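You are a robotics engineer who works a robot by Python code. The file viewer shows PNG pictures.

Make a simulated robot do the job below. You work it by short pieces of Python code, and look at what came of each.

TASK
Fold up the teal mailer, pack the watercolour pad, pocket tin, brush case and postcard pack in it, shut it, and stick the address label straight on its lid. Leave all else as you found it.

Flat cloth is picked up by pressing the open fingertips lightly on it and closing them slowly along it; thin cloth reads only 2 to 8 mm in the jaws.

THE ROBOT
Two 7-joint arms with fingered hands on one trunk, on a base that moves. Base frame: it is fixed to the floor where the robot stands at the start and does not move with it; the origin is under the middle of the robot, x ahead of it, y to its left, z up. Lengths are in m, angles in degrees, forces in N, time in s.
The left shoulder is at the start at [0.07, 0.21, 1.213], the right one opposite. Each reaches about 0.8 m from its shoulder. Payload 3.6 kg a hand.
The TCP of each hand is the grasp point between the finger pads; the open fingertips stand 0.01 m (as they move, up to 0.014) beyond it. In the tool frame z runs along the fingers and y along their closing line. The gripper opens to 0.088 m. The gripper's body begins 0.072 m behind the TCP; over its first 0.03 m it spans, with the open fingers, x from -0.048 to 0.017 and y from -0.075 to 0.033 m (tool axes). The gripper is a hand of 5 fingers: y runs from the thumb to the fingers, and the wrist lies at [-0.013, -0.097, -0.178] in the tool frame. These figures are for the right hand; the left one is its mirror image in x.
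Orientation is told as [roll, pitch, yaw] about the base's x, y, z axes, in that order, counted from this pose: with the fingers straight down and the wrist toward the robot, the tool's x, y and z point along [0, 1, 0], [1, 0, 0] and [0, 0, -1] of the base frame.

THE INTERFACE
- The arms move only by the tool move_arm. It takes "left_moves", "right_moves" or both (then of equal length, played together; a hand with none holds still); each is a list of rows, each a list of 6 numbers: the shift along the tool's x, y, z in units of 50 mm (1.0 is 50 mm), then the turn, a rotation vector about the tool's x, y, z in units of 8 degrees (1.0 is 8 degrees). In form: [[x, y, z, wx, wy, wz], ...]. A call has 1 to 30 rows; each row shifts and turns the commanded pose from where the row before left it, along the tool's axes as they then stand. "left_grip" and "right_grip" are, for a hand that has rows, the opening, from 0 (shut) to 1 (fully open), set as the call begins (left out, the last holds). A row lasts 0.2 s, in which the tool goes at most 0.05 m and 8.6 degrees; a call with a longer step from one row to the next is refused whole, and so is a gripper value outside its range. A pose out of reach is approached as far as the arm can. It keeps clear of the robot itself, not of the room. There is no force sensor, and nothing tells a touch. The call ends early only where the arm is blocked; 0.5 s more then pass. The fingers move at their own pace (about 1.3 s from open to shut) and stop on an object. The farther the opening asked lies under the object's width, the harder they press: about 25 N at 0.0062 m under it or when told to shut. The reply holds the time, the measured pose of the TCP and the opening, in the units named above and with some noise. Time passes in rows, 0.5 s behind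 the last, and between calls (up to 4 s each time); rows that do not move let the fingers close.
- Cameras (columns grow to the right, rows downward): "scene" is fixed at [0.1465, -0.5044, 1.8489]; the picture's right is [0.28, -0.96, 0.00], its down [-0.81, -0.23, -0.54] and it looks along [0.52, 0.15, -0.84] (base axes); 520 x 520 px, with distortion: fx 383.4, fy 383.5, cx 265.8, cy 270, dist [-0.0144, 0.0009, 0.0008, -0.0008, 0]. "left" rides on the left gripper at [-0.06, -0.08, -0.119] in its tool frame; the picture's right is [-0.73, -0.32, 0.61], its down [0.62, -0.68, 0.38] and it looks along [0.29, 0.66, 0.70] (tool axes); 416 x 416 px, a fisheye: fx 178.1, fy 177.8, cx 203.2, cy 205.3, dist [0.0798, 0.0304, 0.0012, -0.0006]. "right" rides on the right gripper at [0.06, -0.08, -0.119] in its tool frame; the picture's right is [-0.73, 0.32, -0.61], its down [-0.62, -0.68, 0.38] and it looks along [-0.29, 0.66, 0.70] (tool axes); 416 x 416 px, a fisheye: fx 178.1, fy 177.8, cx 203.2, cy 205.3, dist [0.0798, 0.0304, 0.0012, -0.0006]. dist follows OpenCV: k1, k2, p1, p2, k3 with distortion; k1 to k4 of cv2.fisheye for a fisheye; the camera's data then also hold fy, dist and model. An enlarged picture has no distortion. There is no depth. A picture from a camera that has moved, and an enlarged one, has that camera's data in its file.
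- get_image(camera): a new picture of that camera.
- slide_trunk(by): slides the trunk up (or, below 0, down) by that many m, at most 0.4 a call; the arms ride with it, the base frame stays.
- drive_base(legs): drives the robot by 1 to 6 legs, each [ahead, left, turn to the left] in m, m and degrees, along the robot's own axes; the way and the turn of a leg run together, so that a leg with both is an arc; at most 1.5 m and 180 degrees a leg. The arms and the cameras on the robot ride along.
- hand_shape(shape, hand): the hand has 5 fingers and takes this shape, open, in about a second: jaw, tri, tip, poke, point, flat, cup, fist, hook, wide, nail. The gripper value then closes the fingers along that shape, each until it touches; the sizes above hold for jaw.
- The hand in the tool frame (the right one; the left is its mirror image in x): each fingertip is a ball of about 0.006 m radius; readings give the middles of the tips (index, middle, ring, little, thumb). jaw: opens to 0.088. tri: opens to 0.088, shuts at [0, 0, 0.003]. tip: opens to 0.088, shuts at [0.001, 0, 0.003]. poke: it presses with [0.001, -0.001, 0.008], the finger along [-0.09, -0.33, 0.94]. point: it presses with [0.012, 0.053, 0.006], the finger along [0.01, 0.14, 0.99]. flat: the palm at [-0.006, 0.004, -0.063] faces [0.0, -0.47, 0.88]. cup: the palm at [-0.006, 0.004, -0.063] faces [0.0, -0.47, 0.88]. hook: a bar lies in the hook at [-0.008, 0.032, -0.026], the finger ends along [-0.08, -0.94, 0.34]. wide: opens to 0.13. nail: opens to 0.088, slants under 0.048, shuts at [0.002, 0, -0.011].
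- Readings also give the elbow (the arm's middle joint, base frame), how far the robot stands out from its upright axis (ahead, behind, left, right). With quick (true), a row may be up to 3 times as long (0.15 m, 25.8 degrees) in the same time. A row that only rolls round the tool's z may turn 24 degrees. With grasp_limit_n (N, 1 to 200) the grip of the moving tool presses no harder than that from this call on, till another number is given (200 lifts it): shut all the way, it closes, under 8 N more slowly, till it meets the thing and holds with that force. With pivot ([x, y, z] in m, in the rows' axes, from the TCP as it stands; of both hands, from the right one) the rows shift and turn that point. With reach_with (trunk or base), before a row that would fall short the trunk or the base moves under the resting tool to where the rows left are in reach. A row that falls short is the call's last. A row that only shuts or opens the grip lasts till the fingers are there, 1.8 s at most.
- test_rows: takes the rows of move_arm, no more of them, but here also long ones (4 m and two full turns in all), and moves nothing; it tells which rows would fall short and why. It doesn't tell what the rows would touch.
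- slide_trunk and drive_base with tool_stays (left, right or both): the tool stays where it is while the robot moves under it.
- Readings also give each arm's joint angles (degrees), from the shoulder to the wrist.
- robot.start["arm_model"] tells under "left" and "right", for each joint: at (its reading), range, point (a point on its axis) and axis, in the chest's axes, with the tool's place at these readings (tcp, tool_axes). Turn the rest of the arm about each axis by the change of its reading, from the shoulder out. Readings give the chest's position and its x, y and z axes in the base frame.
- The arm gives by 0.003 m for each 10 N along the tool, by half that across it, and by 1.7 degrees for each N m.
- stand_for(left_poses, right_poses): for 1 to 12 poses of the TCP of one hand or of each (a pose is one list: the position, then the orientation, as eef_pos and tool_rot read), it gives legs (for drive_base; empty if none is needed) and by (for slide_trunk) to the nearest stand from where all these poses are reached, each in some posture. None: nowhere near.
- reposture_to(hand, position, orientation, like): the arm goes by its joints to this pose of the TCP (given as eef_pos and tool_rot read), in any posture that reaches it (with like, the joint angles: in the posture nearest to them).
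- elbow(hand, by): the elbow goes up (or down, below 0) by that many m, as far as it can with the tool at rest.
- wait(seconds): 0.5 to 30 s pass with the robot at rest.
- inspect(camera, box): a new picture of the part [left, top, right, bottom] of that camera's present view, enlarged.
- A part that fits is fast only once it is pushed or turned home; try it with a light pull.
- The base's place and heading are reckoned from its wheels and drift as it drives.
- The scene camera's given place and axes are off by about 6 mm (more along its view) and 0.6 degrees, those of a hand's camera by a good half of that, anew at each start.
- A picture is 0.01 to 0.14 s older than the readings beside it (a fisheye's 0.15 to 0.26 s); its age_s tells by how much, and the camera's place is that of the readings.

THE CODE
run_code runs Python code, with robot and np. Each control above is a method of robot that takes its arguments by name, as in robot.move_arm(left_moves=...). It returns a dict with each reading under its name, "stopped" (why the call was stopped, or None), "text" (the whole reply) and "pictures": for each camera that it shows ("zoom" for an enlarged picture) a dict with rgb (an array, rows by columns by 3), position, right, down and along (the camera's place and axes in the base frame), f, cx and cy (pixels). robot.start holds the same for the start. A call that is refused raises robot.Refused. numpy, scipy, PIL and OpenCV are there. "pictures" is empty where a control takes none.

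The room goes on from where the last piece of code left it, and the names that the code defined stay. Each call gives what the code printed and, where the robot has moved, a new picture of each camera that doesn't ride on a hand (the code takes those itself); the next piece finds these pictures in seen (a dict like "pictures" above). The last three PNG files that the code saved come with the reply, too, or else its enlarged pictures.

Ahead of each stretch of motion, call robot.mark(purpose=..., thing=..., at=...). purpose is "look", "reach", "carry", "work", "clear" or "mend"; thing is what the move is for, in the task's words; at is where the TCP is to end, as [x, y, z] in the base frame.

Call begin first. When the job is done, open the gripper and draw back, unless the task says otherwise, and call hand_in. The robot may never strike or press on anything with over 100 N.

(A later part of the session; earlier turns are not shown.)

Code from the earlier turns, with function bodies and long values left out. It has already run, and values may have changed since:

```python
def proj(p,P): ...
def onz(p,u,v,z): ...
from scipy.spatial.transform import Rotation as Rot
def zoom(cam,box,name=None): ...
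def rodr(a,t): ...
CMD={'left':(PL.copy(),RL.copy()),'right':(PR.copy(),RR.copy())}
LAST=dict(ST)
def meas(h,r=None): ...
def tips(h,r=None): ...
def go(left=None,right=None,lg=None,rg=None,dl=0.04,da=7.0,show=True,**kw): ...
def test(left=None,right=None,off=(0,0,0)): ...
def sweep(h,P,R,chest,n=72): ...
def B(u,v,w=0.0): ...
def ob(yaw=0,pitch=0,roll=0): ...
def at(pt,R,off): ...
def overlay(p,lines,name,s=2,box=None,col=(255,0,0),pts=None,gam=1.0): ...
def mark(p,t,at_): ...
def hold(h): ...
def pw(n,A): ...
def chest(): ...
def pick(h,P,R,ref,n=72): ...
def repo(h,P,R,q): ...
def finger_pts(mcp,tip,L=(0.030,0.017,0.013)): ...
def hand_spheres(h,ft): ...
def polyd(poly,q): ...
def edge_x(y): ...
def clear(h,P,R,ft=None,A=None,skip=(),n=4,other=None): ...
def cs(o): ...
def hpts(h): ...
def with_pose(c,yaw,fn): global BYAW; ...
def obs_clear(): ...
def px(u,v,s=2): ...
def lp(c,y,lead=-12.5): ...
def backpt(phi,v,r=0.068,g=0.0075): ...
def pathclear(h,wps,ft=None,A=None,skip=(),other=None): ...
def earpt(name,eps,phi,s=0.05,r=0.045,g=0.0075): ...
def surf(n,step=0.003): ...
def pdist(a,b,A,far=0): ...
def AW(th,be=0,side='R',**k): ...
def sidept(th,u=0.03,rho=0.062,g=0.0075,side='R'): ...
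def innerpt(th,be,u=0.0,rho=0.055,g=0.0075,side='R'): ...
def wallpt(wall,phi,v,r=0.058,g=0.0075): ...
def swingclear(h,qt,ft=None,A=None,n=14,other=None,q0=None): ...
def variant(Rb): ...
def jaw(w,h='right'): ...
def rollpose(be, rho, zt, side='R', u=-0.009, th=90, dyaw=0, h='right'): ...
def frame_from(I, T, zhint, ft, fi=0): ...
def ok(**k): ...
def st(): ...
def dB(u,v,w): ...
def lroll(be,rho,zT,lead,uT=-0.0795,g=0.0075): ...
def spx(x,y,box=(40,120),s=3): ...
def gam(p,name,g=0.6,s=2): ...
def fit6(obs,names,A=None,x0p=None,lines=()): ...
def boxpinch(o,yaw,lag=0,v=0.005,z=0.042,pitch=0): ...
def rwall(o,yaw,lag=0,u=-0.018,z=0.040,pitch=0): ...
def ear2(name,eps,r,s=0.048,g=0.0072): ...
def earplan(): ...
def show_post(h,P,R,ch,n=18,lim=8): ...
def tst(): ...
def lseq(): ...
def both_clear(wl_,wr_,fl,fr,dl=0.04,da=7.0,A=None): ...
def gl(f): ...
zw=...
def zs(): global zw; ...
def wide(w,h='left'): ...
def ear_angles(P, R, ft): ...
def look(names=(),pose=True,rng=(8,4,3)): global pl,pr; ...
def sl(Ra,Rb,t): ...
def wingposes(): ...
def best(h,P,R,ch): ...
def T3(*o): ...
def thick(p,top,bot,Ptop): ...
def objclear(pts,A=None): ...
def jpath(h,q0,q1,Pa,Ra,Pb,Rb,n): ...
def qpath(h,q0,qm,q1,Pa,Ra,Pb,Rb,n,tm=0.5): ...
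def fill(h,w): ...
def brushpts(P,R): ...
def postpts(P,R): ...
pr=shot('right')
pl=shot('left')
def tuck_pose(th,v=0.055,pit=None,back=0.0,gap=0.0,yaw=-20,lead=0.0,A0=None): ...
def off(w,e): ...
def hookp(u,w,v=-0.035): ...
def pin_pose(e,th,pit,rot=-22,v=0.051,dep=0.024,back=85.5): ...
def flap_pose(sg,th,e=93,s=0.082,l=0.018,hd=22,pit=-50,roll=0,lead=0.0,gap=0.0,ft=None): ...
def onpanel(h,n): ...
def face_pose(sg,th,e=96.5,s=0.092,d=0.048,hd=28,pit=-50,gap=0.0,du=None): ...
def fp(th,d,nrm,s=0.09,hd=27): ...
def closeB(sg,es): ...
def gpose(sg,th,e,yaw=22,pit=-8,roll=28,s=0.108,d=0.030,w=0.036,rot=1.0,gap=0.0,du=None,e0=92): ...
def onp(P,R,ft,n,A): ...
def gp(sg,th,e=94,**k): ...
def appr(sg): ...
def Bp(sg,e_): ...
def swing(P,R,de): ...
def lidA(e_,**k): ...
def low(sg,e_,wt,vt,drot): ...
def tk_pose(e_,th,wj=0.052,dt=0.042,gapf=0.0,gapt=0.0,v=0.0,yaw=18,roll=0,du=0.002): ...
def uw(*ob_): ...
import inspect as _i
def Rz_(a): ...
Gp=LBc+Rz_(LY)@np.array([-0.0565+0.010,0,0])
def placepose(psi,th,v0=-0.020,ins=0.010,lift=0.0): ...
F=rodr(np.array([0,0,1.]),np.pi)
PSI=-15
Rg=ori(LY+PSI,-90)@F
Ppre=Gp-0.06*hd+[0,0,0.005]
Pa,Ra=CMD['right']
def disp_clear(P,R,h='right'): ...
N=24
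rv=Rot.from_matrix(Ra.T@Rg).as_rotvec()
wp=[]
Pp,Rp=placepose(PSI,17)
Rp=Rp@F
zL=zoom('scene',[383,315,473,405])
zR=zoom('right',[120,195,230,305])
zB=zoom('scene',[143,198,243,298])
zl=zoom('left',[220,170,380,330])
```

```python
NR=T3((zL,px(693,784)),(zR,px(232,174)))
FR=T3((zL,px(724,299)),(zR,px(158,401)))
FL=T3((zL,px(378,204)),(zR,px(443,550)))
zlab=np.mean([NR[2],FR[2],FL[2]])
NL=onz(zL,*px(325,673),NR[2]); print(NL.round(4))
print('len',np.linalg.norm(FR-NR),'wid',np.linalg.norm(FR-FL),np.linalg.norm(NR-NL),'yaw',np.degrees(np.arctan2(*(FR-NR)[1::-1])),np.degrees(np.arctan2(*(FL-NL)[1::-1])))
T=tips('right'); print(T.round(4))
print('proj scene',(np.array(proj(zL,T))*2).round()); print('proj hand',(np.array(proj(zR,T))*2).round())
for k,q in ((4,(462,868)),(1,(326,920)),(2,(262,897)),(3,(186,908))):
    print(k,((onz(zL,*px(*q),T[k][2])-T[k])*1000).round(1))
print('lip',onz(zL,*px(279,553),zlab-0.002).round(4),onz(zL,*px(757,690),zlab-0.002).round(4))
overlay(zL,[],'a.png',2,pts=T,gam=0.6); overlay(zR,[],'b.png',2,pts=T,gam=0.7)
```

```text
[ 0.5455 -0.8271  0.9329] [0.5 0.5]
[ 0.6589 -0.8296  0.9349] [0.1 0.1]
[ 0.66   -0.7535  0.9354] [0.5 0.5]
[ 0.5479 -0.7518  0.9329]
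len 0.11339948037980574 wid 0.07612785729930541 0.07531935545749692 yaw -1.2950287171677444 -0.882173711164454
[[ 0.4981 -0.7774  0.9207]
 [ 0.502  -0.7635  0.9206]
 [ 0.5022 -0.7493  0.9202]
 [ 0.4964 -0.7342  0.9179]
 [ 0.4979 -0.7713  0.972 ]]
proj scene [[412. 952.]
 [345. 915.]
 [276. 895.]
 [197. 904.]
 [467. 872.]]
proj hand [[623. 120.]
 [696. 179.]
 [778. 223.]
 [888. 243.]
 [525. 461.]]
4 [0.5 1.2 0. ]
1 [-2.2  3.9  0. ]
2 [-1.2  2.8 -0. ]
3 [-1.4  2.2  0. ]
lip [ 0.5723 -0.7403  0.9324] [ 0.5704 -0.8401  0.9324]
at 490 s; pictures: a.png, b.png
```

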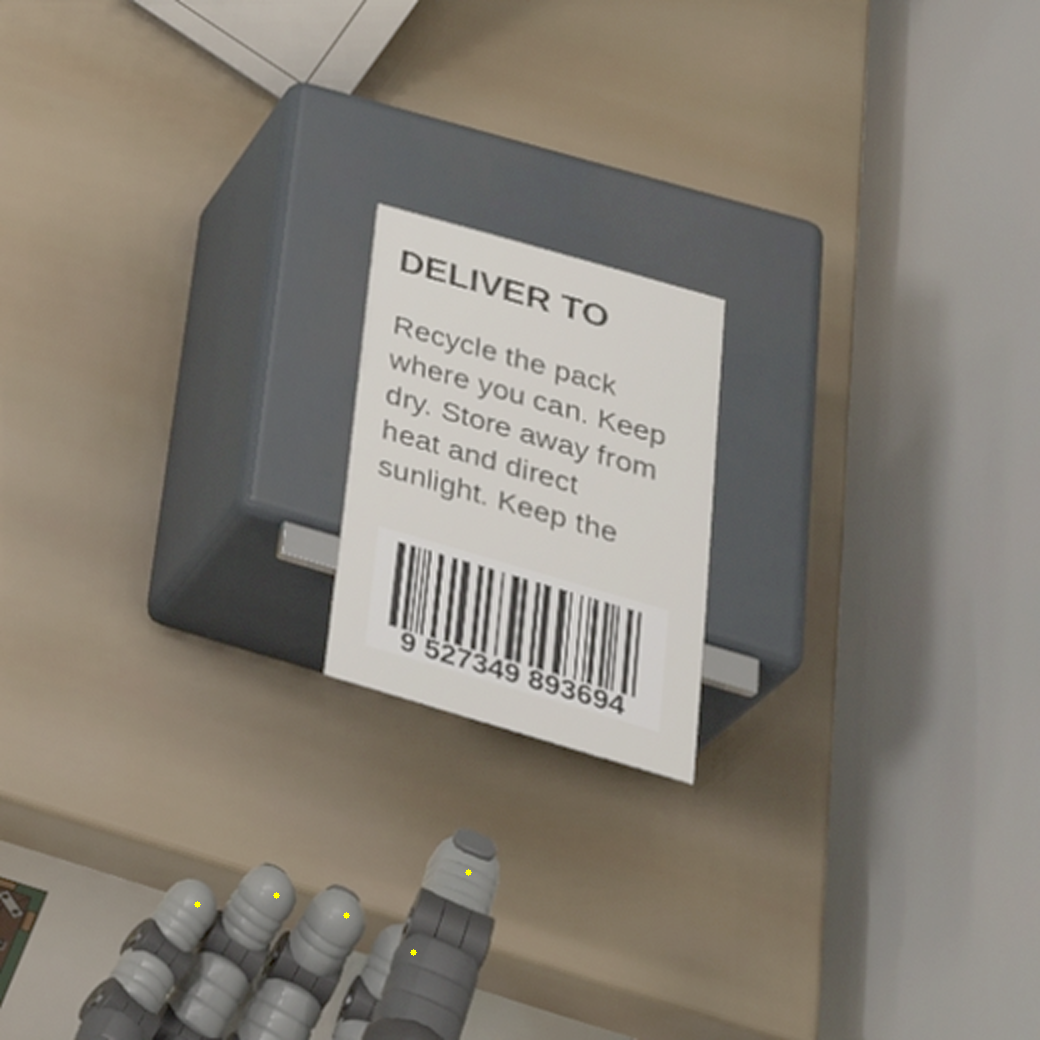

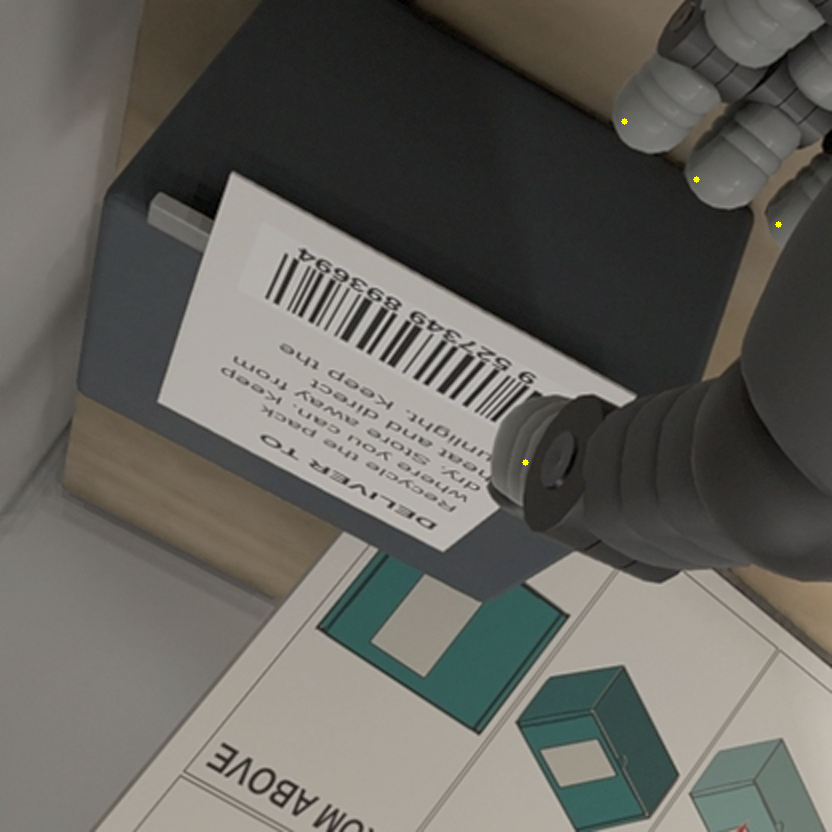

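```python
T3((zL,px(152,618)),(zR,px(750,212)))
LY=-1.1
NC=(NR+NL)/2; NC[2]=0.9338
xl=Rz_(LY)[:,0]
Gt=NC+0.010*xl-0.003*Rg[:,2]+[0,-0.001,0]
e=meas('right')[0]-CMD['right'][0]; print(e,Gt)
w=off([(Gt-0.028*Rg[:,2]+[0,0,0.002],Rg,0.02),(Gt,Rg,0.014)],e)
if ok(right=w):
    mark('reach','address label',Gt)
    go(right=w,rg=0.28)
    zL2=zoom('scene',[383,315,473,405]); gam(zL2,'a.png',0.6,2)
    zR2=zoom('right',[110,170,250,310]); gam(zR2,'b.png',0.7,2)
    print(tips('right').round(4))
```

```text
[ 0.5803 -0.7315  0.8617] [0.7 0.7]
[ 0.0019 -0.0017 -0.0012] [ 0.5538 -0.7897  0.9338]
right pos [ 0.5523 -0.7878  0.9349] rpy [-97.9, 89.6, 66.0] err mm [ 0.4  0.3 -0.1] deg [ 0.4 -0.2  0.4] w 0.0233 q [83.1, 88.4, -141.7, 62.6, 58.9, 23.6, -130.7]
t 491.3 stopped None chest [0.1611, -0.0544, 1.2687] base [0.1589, -0.0532, -0.1]
[[ 0.5537 -0.7938  0.9169]
 [ 0.5579 -0.7796  0.9176]
 [ 0.559  -0.7658  0.9156]
 [ 0.5529 -0.7498  0.9143]
 [ 0.5546 -0.7888  0.9537]]
at 491 s; pictures: scene, a.png, b.png
```

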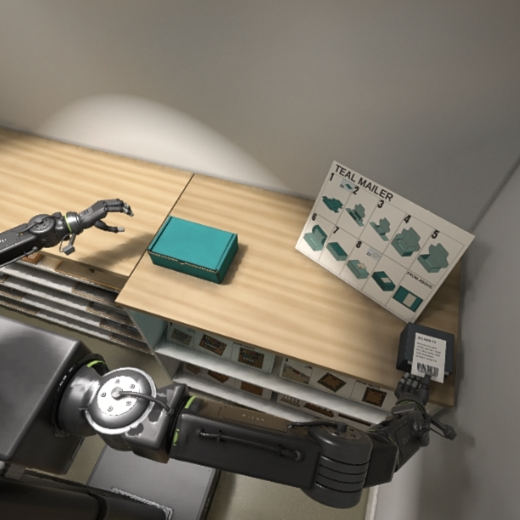

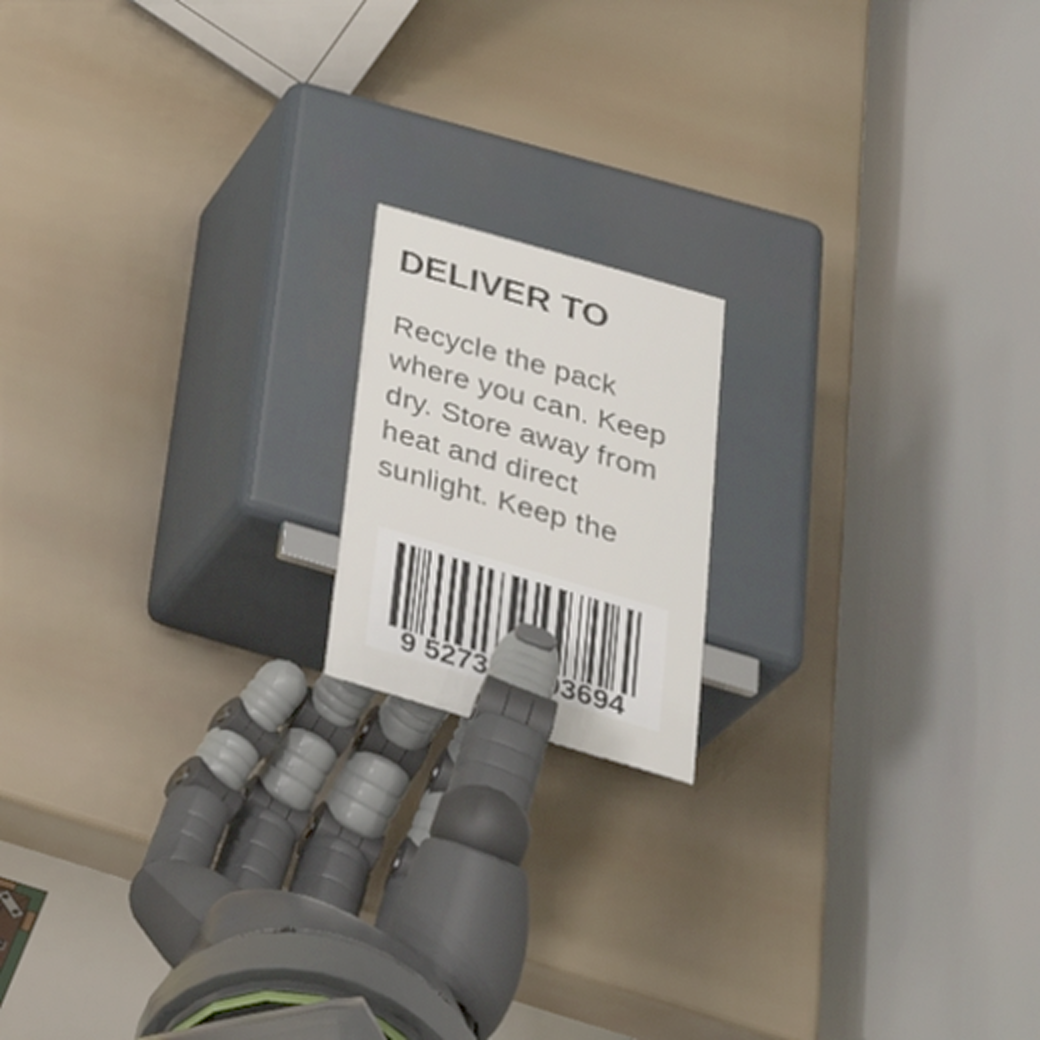

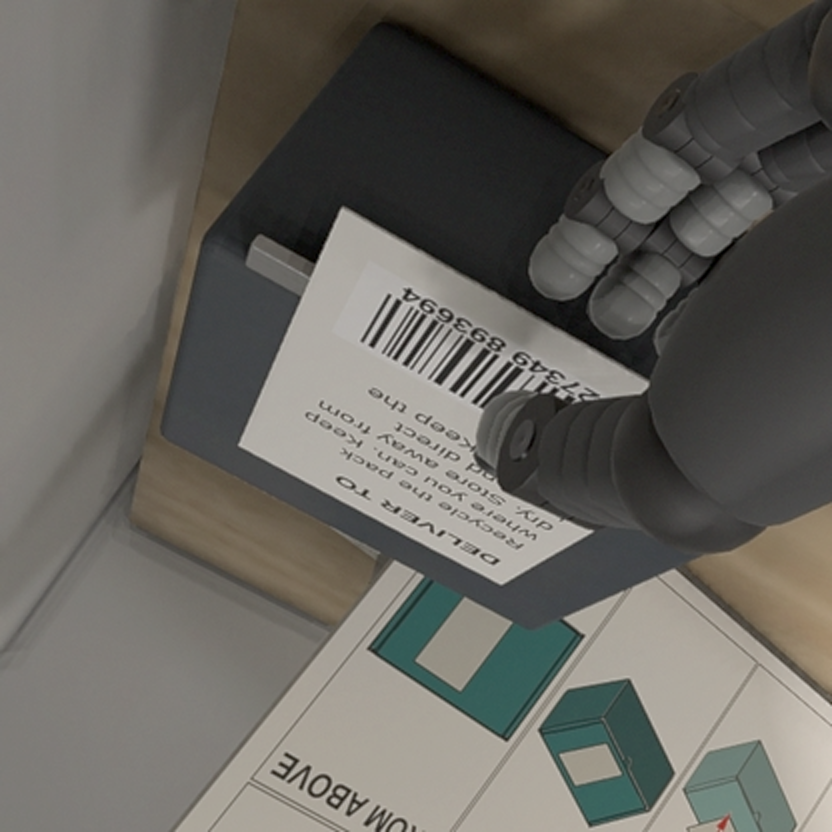

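```python
NR2=T3((zL2,px(693,784)),(zR2,px(343,208)))
FR2=T3((zL2,px(724,299)),(zR2,px(239,444)))
FL2=T3((zL2,px(378,204)),(zR2,px(502,584)))
print('visual thumb, middle, little')
th_=T3((zL2,px(526,660)),(zR2,px(508,432)))
md_=T3((zL2,px(414,712)),(zR2,px(620,310)))
print(onz(zL2,*px(279,688),0.9143).round(4))
print(onz(zR2,*px(558,270),0.917).round(4))
print(tips('right').round(4), meas('right')[0])
```

```text
[ 0.5456 -0.8277  0.9331] [0.1 0.1]
[ 0.6593 -0.8305  0.9345] [0.6 0.6]
[ 0.6606 -0.7544  0.9351] [0.4 0.4]
visual thumb, middle, little
[ 0.5557 -0.7875  0.9488] [0. 0.]
[ 0.5523 -0.7764  0.918 ] [1.7 1.7]
[ 0.5498 -0.7476  0.9143]
[ 0.5541 -0.7908  0.917 ]
[[ 0.5537 -0.7938  0.9169]
 [ 0.5579 -0.7796  0.9176]
 [ 0.559  -0.7658  0.9156]
 [ 0.5529 -0.7498  0.9143]
 [ 0.5546 -0.7888  0.9537]] [ 0.5523 -0.7878  0.9349]
at 491 s; pictures: none, as the robot has not moved
```

```python
P,R=CMD['right']
Pn=P+[0.002,0,-0.0012]
mark('reach','address label',Pn)
go(right=[(Pn,R)],rg=0.0,grasp_limit_n=12)
go(right=hold('right'),rg=0.0)
zL3=zoom('scene',[383,315,473,405]); gam(zL3,'a.png',0.6,2)
zR3=zoom('right',[110,170,250,310]); gam(zR3,'b.png',0.7,2)
print(tips('right').round(4),LAST['right_fingertips'])
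```

```text
right pos [ 0.5538 -0.7867  0.9322] rpy [-98.7, 89.6, 65.1] err mm [-0.1  1.4 -1.6] deg [ 0.4 -0.2  0.3] w 0.0078 q [82.6, 87.7, -141.8, 62.2, 60.0, 23.7, -131.2]
t 492.0 stopped None chest [0.1606, -0.0543, 1.2687] base [0.1589, -0.0532, -0.1]
right pos [ 0.554  -0.7875  0.9334] rpy [-96.3, 89.6, 67.7] err mm [ 0.1  0.6 -0.4] deg [ 0.4 -0.2  0.5] w 0.0001 q [82.6, 87.7, -141.8, 62.2, 60.0, 23.7, -131.1]
t 493.0 stopped None chest [0.1608, -0.0547, 1.2687] base [0.1589, -0.0532, -0.1]
[[ 0.5557 -0.7915  0.9311]
 [ 0.5596 -0.7786  0.931 ]
 [ 0.5613 -0.7657  0.9363]
 [ 0.5545 -0.75    0.9334]
 [ 0.5562 -0.7888  0.9393]] [[0.0034, 0.0023, 0.0027], [-0.0101, 0.0025, 0.0029], [-0.023, -0.0027, 0.001], [-0.0362, 0.0002, -0.0099], [0.0006, -0.0059, 0.0025]]
at 493 s; pictures: scene, a.png, b.png
```

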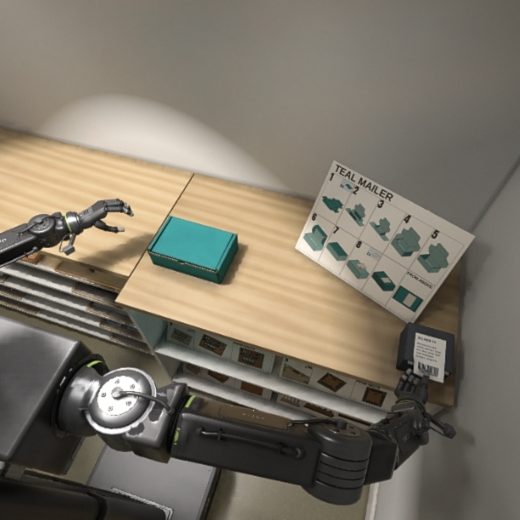

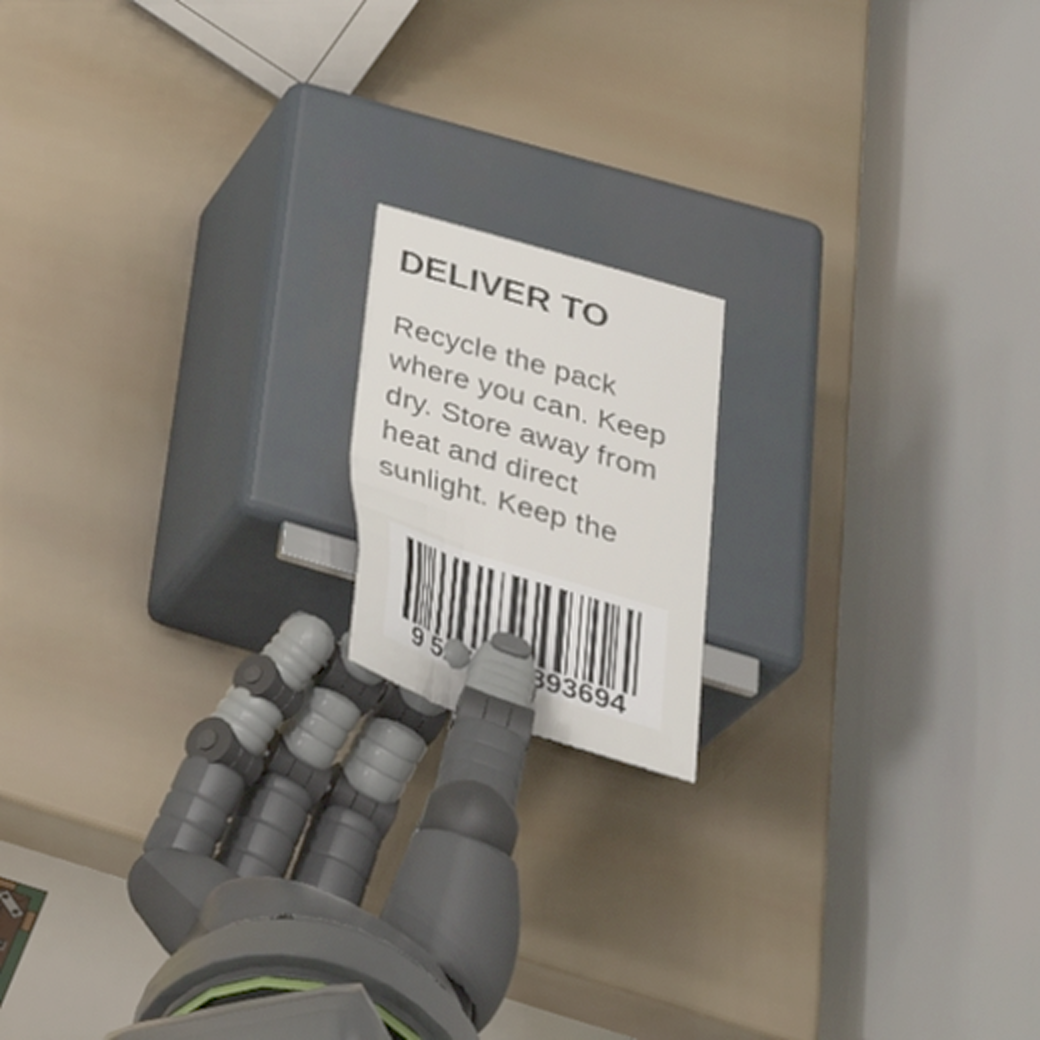

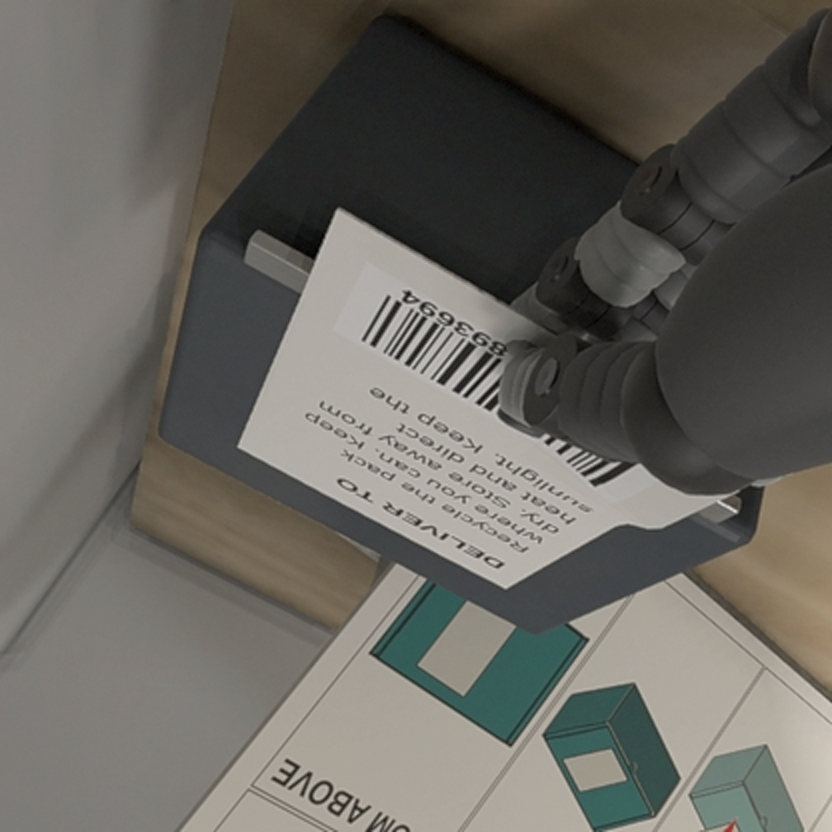

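```python
P0,R0g=CMD['right']
yl=Rz_(LY)[:,1]
def peel(Lf,a):
    # free length Lf at angle a; front of the stuck part lies Lf ahead of the first pinch place
    a_=np.radians(a)
    return (P0+xl*Lf*(1-np.cos(a_))+np.array([0,0,Lf*np.sin(a_)]), rodr(yl,a_*0.8)@R0g)
w=[peel(0.03,14),peel(0.038,25),peel(0.052,29),peel(0.066,30)]
for p,_ in w: print(p.round(4))
if ok(right=w):
    mark('work','address label',w[-1][0])
    go(right=w,dl=0.012,da=12 if False else 8.4)
    zL3=zoom('scene',[383,305,483,405]); gam(zL3,'a.png',0.6,2)
    zR3=zoom('right',[100,160,260,320]); gam(zR3,'b.png',0.7,2)
    print(LAST['right_fingertips'])
```

```text
[ 0.5548 -0.7881  0.9411]
[ 0.5575 -0.7882  0.9499]
[ 0.5604 -0.7882  0.959 ]
[ 0.5628 -0.7883  0.9668]
right pos [ 0.5625 -0.7889  0.9679] rpy [15.2, 66.2, 179.0] err mm [-0.3 -0.6  1.1] deg [ 0.1 -0.2  0.3] w 0.0001 q [82.8, 92.7, -113.8, 65.9, -70.6, 31.8, -21.3]
t 494.7 stopped None chest [0.1607, -0.0542, 1.2687] base [0.1589, -0.0532, -0.1]
[[0.0059, 0.0027, 0.0024], [-0.0102, 0.0032, 0.0035], [-0.023, -0.0027, 0.001], [-0.0362, 0.0002, -0.0099], [0.001, -0.0053, 0.0021]]
at 495 s; pictures: scene, a.png, b.png
```

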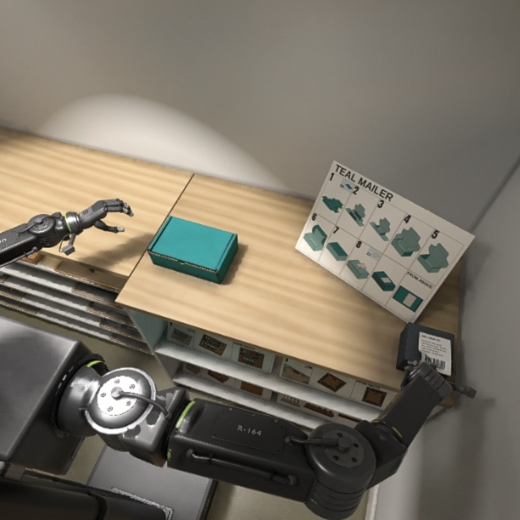

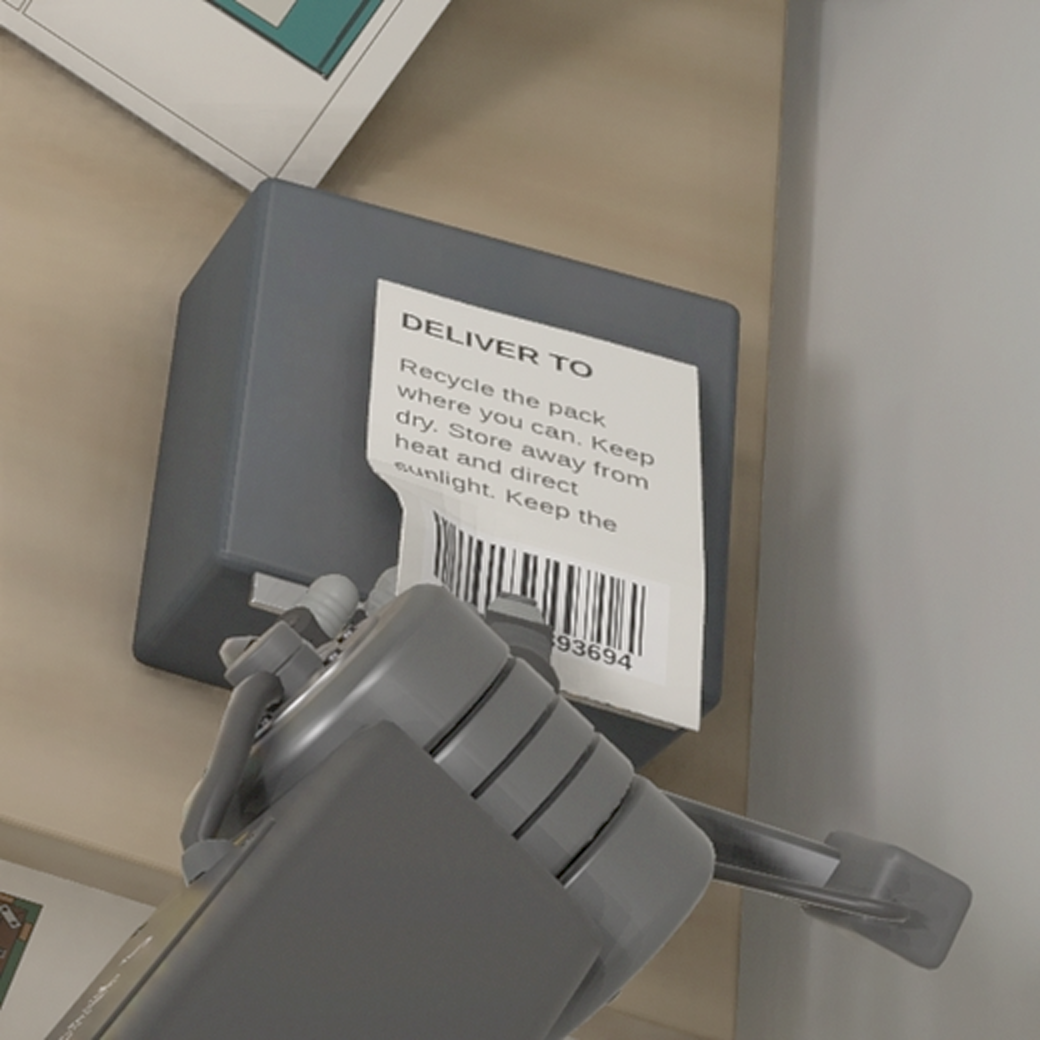

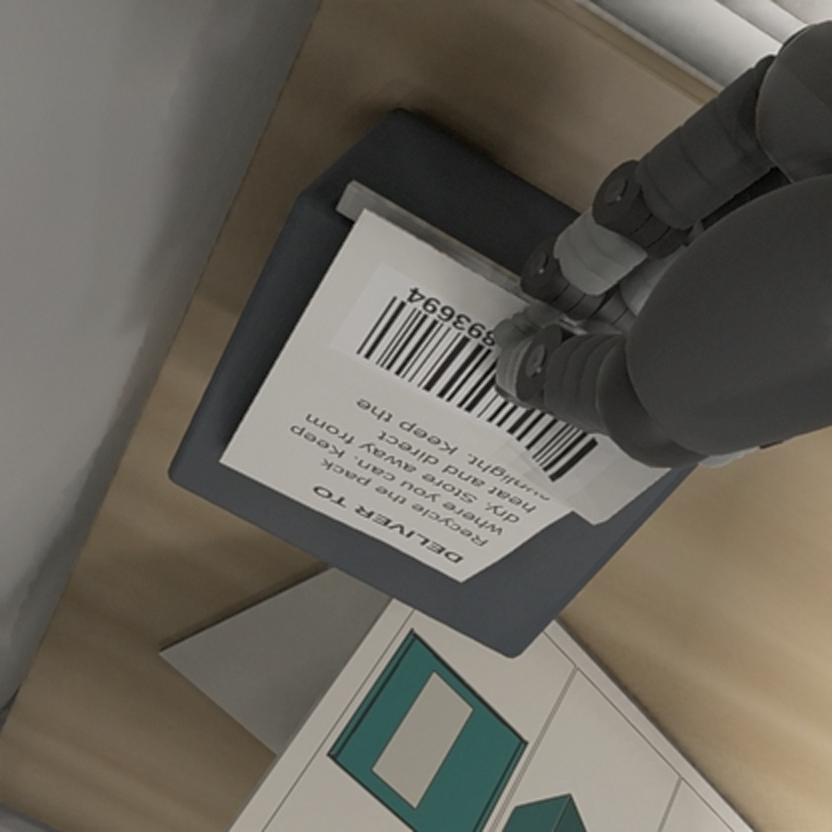

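```python
a_=T3((zL3,px(378,280)),(zR3,px(461,581)))
b_=T3((zL3,px(696,366)),(zR3,px(221,461)))
c_=T3((zL3,px(699,730)),(zR3,px(364,210)))
d_=T3((zL3,px(703,563)),(zR3,px(289,333)))
P,R=meas('right')
for n,x in zip(('FL','FR','NR','kR'),(a_,b_,c_,d_)): print(n,((x-P)@R*1000).round(1))
print(np.linalg.norm(a_-b_),np.linalg.norm(b_-c_))
zq=zoom('right',[170,190,260,280]); gam(zq,'b.png',0.6,2)
zq2=zoom('scene',[405,335,460,390]); gam(zq2,'a.png',0.6,2)
zq3=zoom('left',[360,90,416,146]); gam(zq3,'c.png',0.6,2)
```

```text
[ 0.6656 -0.7636  0.9351] [0.7 0.7]
[ 0.6621 -0.8399  0.9386] [0.8 0.8]
[ 0.5557 -0.8326  0.9625] [0.5 0.5]
[ 0.6052 -0.8383  0.9464] [0.7 0.7]
FL [-54.2 -11.4  96.3]
FR [ 20.3 -13.7 113.1]
NR [43.2  7.4  8.3]
kR [34.2  2.1 59.6]
0.07640492728053525 0.10928712136730592
at 495 s; pictures: b.png, a.png, c.png
```

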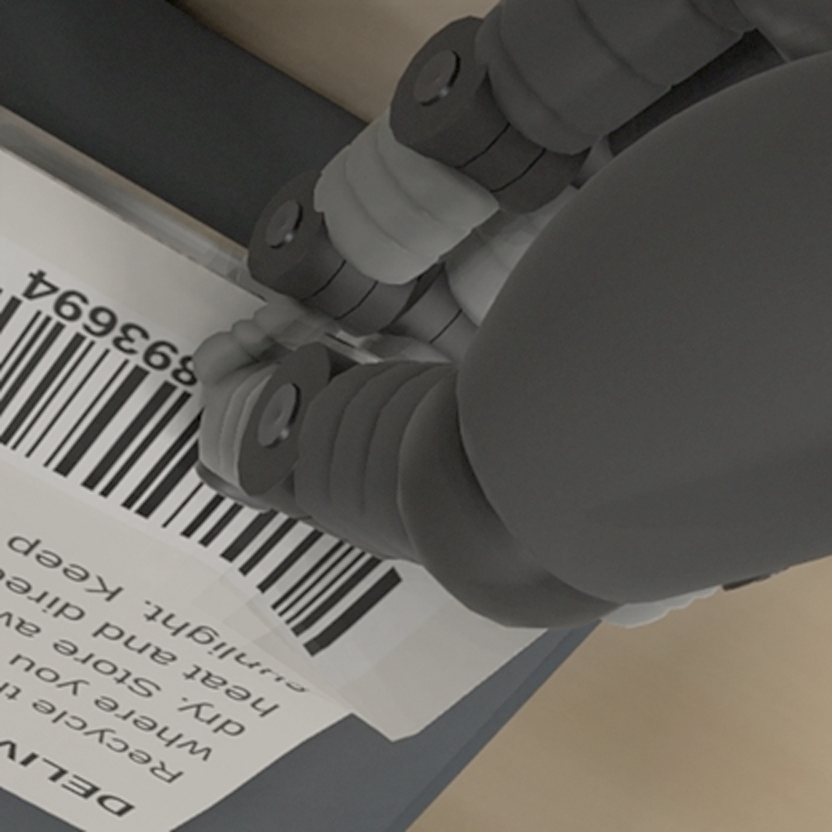

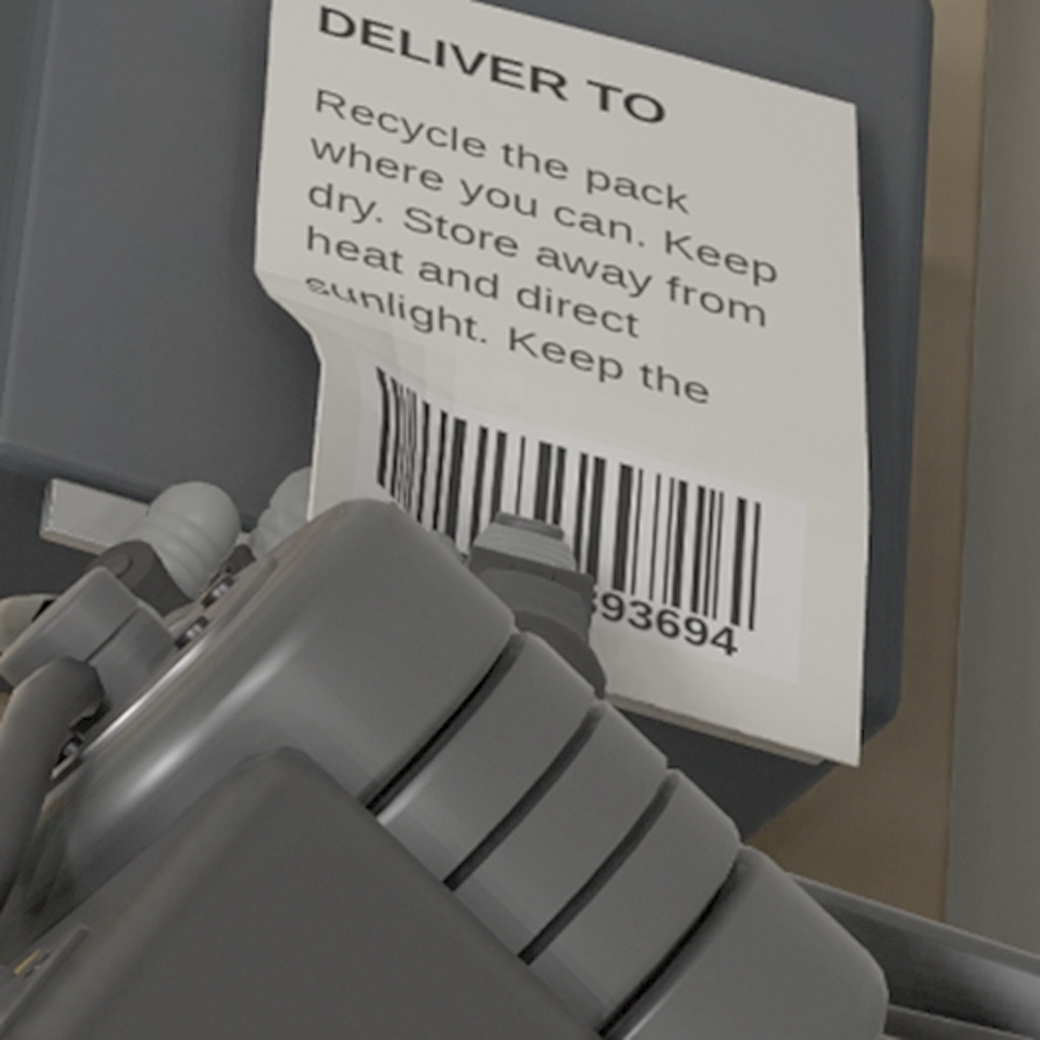

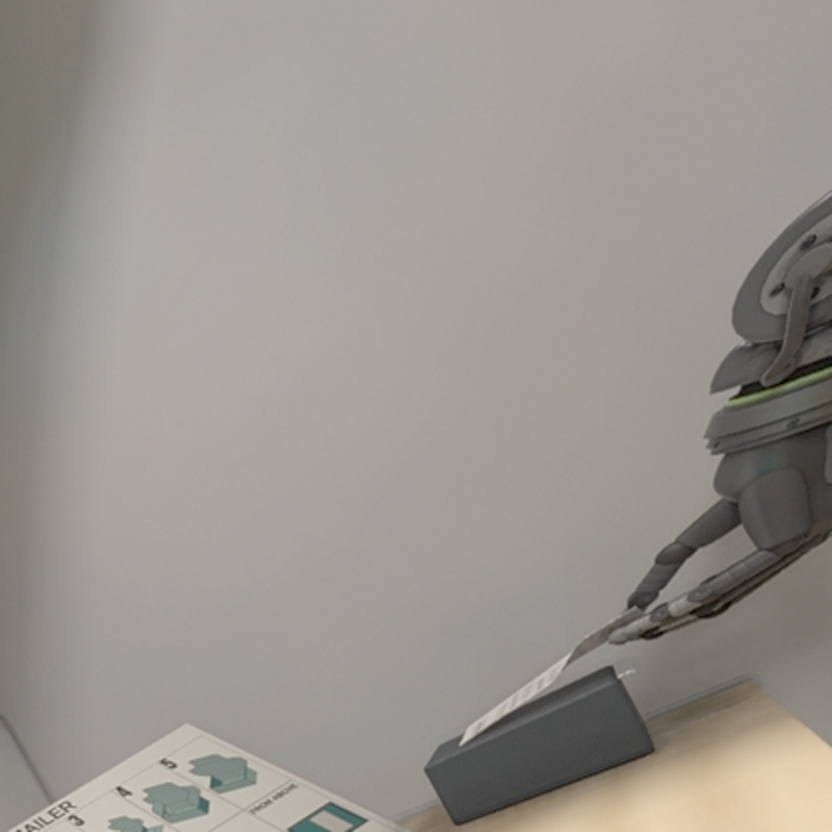

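```python
V0=-0.020; U0=0.004
Pr,Rr=CMD['right']
Rpl=Rz_(-1.5)@Rr
Ppl=B(U0+0.0565-0.100,V0+0.004,0.074+0.021)
ftR=LAST['right_fingertips']
print('right place',Ppl.round(4),cs(clear('right',Ppl,Rpl)),best('right',Ppl,Rpl,chest()))
ft=wide(0.038,'left') if 'h' in _i.signature(wide).parameters else None
print(ft)
for yaw,pit,rol in [(-90,0,0),(-90,0,-15),(-90,0,15),(-90,0,25),(-90,0,-25),(-75,0,20),(-75,0,-20),(-70,-5,-15),(-60,0,-10),(-60,0,0)]:
    R=ob(yaw,pit,rol); mid=(ft[0]+ft[4])/2
    P,_=at(B(U0+0.042,V0,0.076+0.006),R,mid)
    W=P+R@np.array([0.013,-0.097,-0.178])
    print((yaw,pit,rol),W.round(3),cs(clear('left',P,R,ft,n=2,skip=(),other=(Ppl,Rpl,ftR))[:1]),[f'{b}/{c}:{a*1000:.0f}' for a,b,c in clear('left',P,R,ft,n=30,other=(Ppl,Rpl,ftR)) if b.startswith('oth')],best('left',P,R,chest()))
```

```text
right place [ 0.7321 -0.1002  0.9565] tuck/mid2:-2 lid/mid2:-2 front/mid1:5 dustL/palm:65 mg 15 [95, 4, -127, 85, 68, -66, -72] e[ 0.54 -0.26  1.28] | mg 15 [95, 4, -127, 85, -112, 66, 108] e[ 0.54 -0.26  1.28]
[[-0.005   0.0246  0.0026]
 [ 0.009   0.025   0.003 ]
 [ 0.023   0.025   0.    ]
 [ 0.036   0.0253 -0.0126]
 [-0.     -0.0256  0.0021]]
(-90, 0, 0) [ 0.839 -0.014  1.124] lid/idx6:-3 ['oth_flange/cam:59'] NONE
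(-90, 0, -15) [ 0.885 -0.017  1.114] lid/mid6:-6 ['oth_ring6/th4:69'] NONE
(-90, 0, 15) [ 0.792 -0.011  1.122] lid/idx6:-4 ['oth_flange/cam:28'] NONE
(-90, 0, 25) [ 0.761 -0.009  1.114] lid/idx6:-4 ['oth_palm/cam:16'] mg 26 [74, 3, -91, 41, 109, -39, -79] e[0.52 0.15 1.18] | mg 26 [74, 3, -91, 41, -71, 39, 101] e[0.52 0.15 1.18]
(-90, 0, -25) [ 0.914 -0.019  1.1  ] lid/mid6:-7 ['oth_ring6/th4:69'] NONE
(-75, 0, 20) [ 0.752 -0.024  1.118] lid/idx6:-4 ['oth_flange/cam:-3'] mg 26 [74, 3, -91, 45, 92, -38, -50] e[0.52 0.15 1.18] | mg 26 [74, 3, -91, 45, -88, 38, 130] e[0.52 0.15 1.18]
(-75, 0, -20) [ 0.873 -0.     1.108] lid/mid6:-7 ['oth_ring6/th3:62'] NONE
(-70, -5, -15) [0.845 0.014 1.105] lid/th4:-6 ['oth_ring6/th2:58'] NONE
(-60, 0, -10) [ 0.816 -0.003  1.118] lid/mid6:-4 ['oth_flange/cam:41'] NONE
(-60, 0, 0) [ 0.788 -0.016  1.124] lid/th4:-3 ['oth_flange/cam:18'] NONE
at 495 s; pictures: none, as the robot has not moved
```

```python
def hh(PL,RL,ftL,PR,RR,ftR):
    C,r,nm=hand_spheres('left',ftL); C2,r2,nm2=hand_spheres('right',ftR)
    D=np.linalg.norm((PL+C@RL.T)[:,None]-(PR+C2@RR.T),axis=2)-r[:,None]-r2; i,j=np.unravel_index(D.argmin(),D.shape)
    return D[i,j],nm[i],nm2[j]
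def bestq(h,P,R,ref=None):
    s=[x for x in sweep(h,P,R,chest(),24) if x[1][1]<100 and x[1][2]<40]
    if not s: return None
    return max(s,key=lambda x:x[0]-(0 if ref is None else 0.03*np.abs(x[1]-ref).sum()))
qL=np.array(LAST['left_joint angles'])
res=[]
for w_ in (0.03,):
  ft=wide(w_,'left')
  for yaw in (-110,-100,-90,-80,-70,-60):
    for pit in (0,-10,-20,-30):
        for rol in (0,10,20,30,40):
            R=ob(yaw,pit,rol); Z=(ft@R.T)[:,2]
            k=int(Z.argmin())
            P,_=at(B(U0+0.038,V0,0.076+0.006),R,ft[k])
            d=hh(P,R,ft,Ppl,Rpl,ftR)
            if d[0]<0.025: continue
            x=bestq('left',P,R,qL)
            if x is None or x[0]<15: continue
            res.append((yaw,pit,rol,k,((Z-Z.min())*1000).round().astype(int).tolist(),round(d[0]*1000),d[1],d[2],round(x[0]),x[1].round().astype(int).tolist()))
for r_ in res: print(r_)
```

```text
(-110, 0, 40, 0, [0, 9, 20, 38, 3], 32, 'palm', 'th2', 32, [70, 9, -84, 42, -58, 43, 61])
(-110, -10, 30, 4, [5, 11, 21, 37, 0], 35, 'palm', 'th2', 18, [68, -5, -67, 20, -64, 59, 60])
(-110, -20, 40, 4, [11, 20, 30, 47, 0], 26, 'palm', 'th2', 28, [67, 5, -85, 34, -30, 47, 46])
(-100, 0, 30, 0, [0, 7, 16, 33, 3], 40, 'palm', 'th2', 30, [71, 7, -83, 42, -70, 44, 83])
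(-100, 0, 40, 0, [0, 9, 20, 38, 3], 28, 'wrist', 'wrist', 36, [68, 13, -85, 55, -76, 32, 85])
(-100, -20, 30, 4, [12, 18, 27, 43, 0], 33, 'cam', 'palm', 28, [68, 5, -84, 36, -39, 44, 63])
(-100, -30, 30, 4, [19, 25, 33, 48, 0], 33, 'th0', 'ring6', 23, [63, 1, -70, 25, -39, 53, 56])
(-90, 0, 20, 0, [0, 4, 12, 28, 2], 33, 'cam', 'flange', 26, [72, 3, -82, 36, -75, 49, 99])
(-90, -30, 20, 4, [19, 23, 30, 44, 0], 30, 'cam', 'palm', 24, [64, 1, -70, 26, -43, 50, 69])
at 495 s; pictures: none, as the robot has not moved
```

```python
Pr,Rr=CMD['right']
Phov=Ppl+[-0.004,0,0.085]
N=22
ctrl=[Pr,Pr+[-0.03,0.0,0.13],np.array([0.66,-0.32,1.07]),Phov]
def bez(c,t): return (1-t)**3*c[0]+3*(1-t)**2*t*c[1]+3*(1-t)*t*t*c[2]+t**3*c[3]
wr=[]
for t in np.linspace(0,1,N+1)[1:]:
    s=0.45*t+0.55*(3*t*t-2*t**3)
    wr.append((bez(ctrl,s),Rz_(-1.5*s)@Rr))
print([p.round(3).tolist() for p,_ in wr]); print(max(np.linalg.norm(a[0]-b[0]) for a,b in zip(wr,wr[1:])))
print(test(right=wr+[(Ppl,Rpl)])[:300])
RT=ob(-100,-4,30); ftL=wide(0.036,'left'); midL=(ftL[0]+ftL[4])/2
print(((ftL@RT.T)*1000).round(1))
PT_,_=at(B(U0+0.038,V0,0.076+0.006),RT,midL)
Prdy=PT_+[0.0,0.075,0.075]
Pl,Rl=CMD['left']
rv=Rot.from_matrix(Rl.T@RT).as_rotvec(); print(np.degrees(np.linalg.norm(rv)))
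wl=[]
for t in np.linspace(0,1,N+1)[1:]:
    s=3*t*t-2*t**3
    wl.append((Pl+(Prdy-Pl)*s,Rl@Rot.from_rotvec(rv*s).as_matrix()))
print(test(left=wl+[(PT_,RT)])[:300])
print(min(hh(a[0],a[1],ftL,b[0],b[1],ftR) for a,b in zip(wl,wr)), pathclear('left',wl))
print(best('right',Phov,Rpl,chest()))
```

```text
[[0.561, -0.787, 0.976], [0.559, -0.784, 0.986], [0.558, -0.778, 0.998], [0.559, -0.766, 1.01], [0.56, -0.749, 1.021], [0.564, -0.726, 1.032], [0.569, -0.697, 1.042], [0.577, -0.662, 1.05], [0.586, -0.621, 1.056], [0.596, -0.576, 1.061], [0.609, -0.527, 1.064], [0.622, -0.476, 1.065], [0.636, -0.424, 1.065], [0.649, -0.372, 1.064], [0.663, -0.323, 1.061], [0.676, -0.276, 1.059], [0.688, -0.234, 1.055], [0.699, -0.197, 1.052], [0.709, -0.164, 1.049], [0.717, -0.138, 1.046], [0.723, -0.116, 1.044], [0.728, -0.1, 1.042]]
0.05372740674140896
every row is in reach
right fingertips at the last pose, as now bent (base frame): [[0.728, -0.106, 0.957], [0.733, -0.091, 0.955], [0.736, -0.078, 0.959], [0.73, -0.062, 0.96], [0.732, -0.101, 0.964]]
[[ -8.6 -22.5  -3.1]
 [  3.4 -25.3   3.6]
 [ 13.8 -27.2  13.1]
 [ 18.9 -27.6  30.4]
 [  6.9  23.4  -3.6]]
72.38022864205352
every row is in reach
left fingertips at the last pose, as now bent (base frame): [[0.806, -0.133, 0.944], [0.818, -0.135, 0.952], [0.828, -0.138, 0.961], [0.834, -0.14, 0.977], [0.823, -0.08, 0.944]]
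(np.float64(0.037527026955873316), 'idx1', 'ring6') lid/th4:61 at 20/36
mg 15 [113, 2, -132, 93, 83, -62, -73] e[ 0.52 -0.25  1.37] | mg 15 [113, 2, -132, 93, -97, 62, 107] e[ 0.52 -0.25  1.37]
at 495 s; pictures: scene
```

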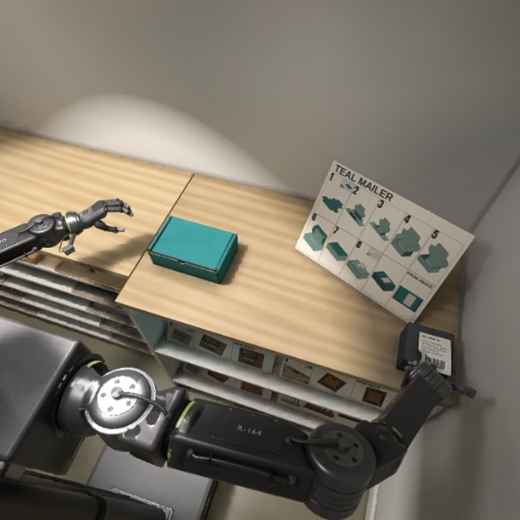

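```python
N=26; Prdy=PT_+[0.0,0.10,0.07]
wr=[];wl=[]
for t in np.linspace(0,1,N+1)[1:]:
    s=0.5*t+0.5*(3*t*t-2*t**3)
    wr.append((bez(ctrl,s),Rz_(-1.5*s)@Rr))
    tl=max(0,(t-0.35)/0.65); s=3*tl*tl-2*tl**3
    wl.append((Pl+(Prdy-Pl)*s,Rl@Rot.from_rotvec(rv*s).as_matrix()))
print(max(np.linalg.norm(a[0]-b[0]) for a,b in zip(wr,wr[1:])))
if ok(right=wr,left=wl):
    mark('carry','address label',Phov)
    go(right=wr,left=wl,lg=0.036/0.13,dl=0.049,da=8.0)
    look(None); gam(zw,'o.png',0.8,2); gam(pl,'o2.png',0.8,2); gam(pr,'o3.png',0.8,2)
    print(LAST['right_fingertips'],LAST['left_fingertips'])
```

```text
0.04451999672506659
left pos [ 0.8147 -0.0068  1.0177] rpy [29.8, -4.0, -103.6] err mm [0.7 3.2 0.9] deg [0.  0.2 0.1] w 0.0362 q [73.8, 25.8, -78.4, 62.7, -69.0, 49.7, 88.8]
right pos [ 0.7242 -0.0994  1.047 ] rpy [15.2, 66.1, 177.4] err mm [-3.9  0.8  5.5] deg [ 0.1 -0.1  0.2] w 0.0001 q [105.8, 8.4, -120.8, 95.1, -105.9, 72.6, 105.5]
t 501.0 stopped None chest [0.1627, -0.0525, 1.2681] base [0.1589, -0.0532, -0.1]
[[0.0034, 0.0024, 0.003], [-0.0089, 0.0021, 0.0043], [-0.023, -0.0027, 0.001], [-0.0362, 0.0002, -0.0099], [-0.001, -0.0047, 0.0011]] [[-0.0041, 0.0235, 0.0039], [0.0092, 0.0241, 0.0026], [0.023, 0.0251, 0.0001], [0.0359, 0.0257, -0.0097], [0.0009, -0.0246, 0.0021]]
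at 501 s; pictures: scene, o.png, o2.png, o3.png
```

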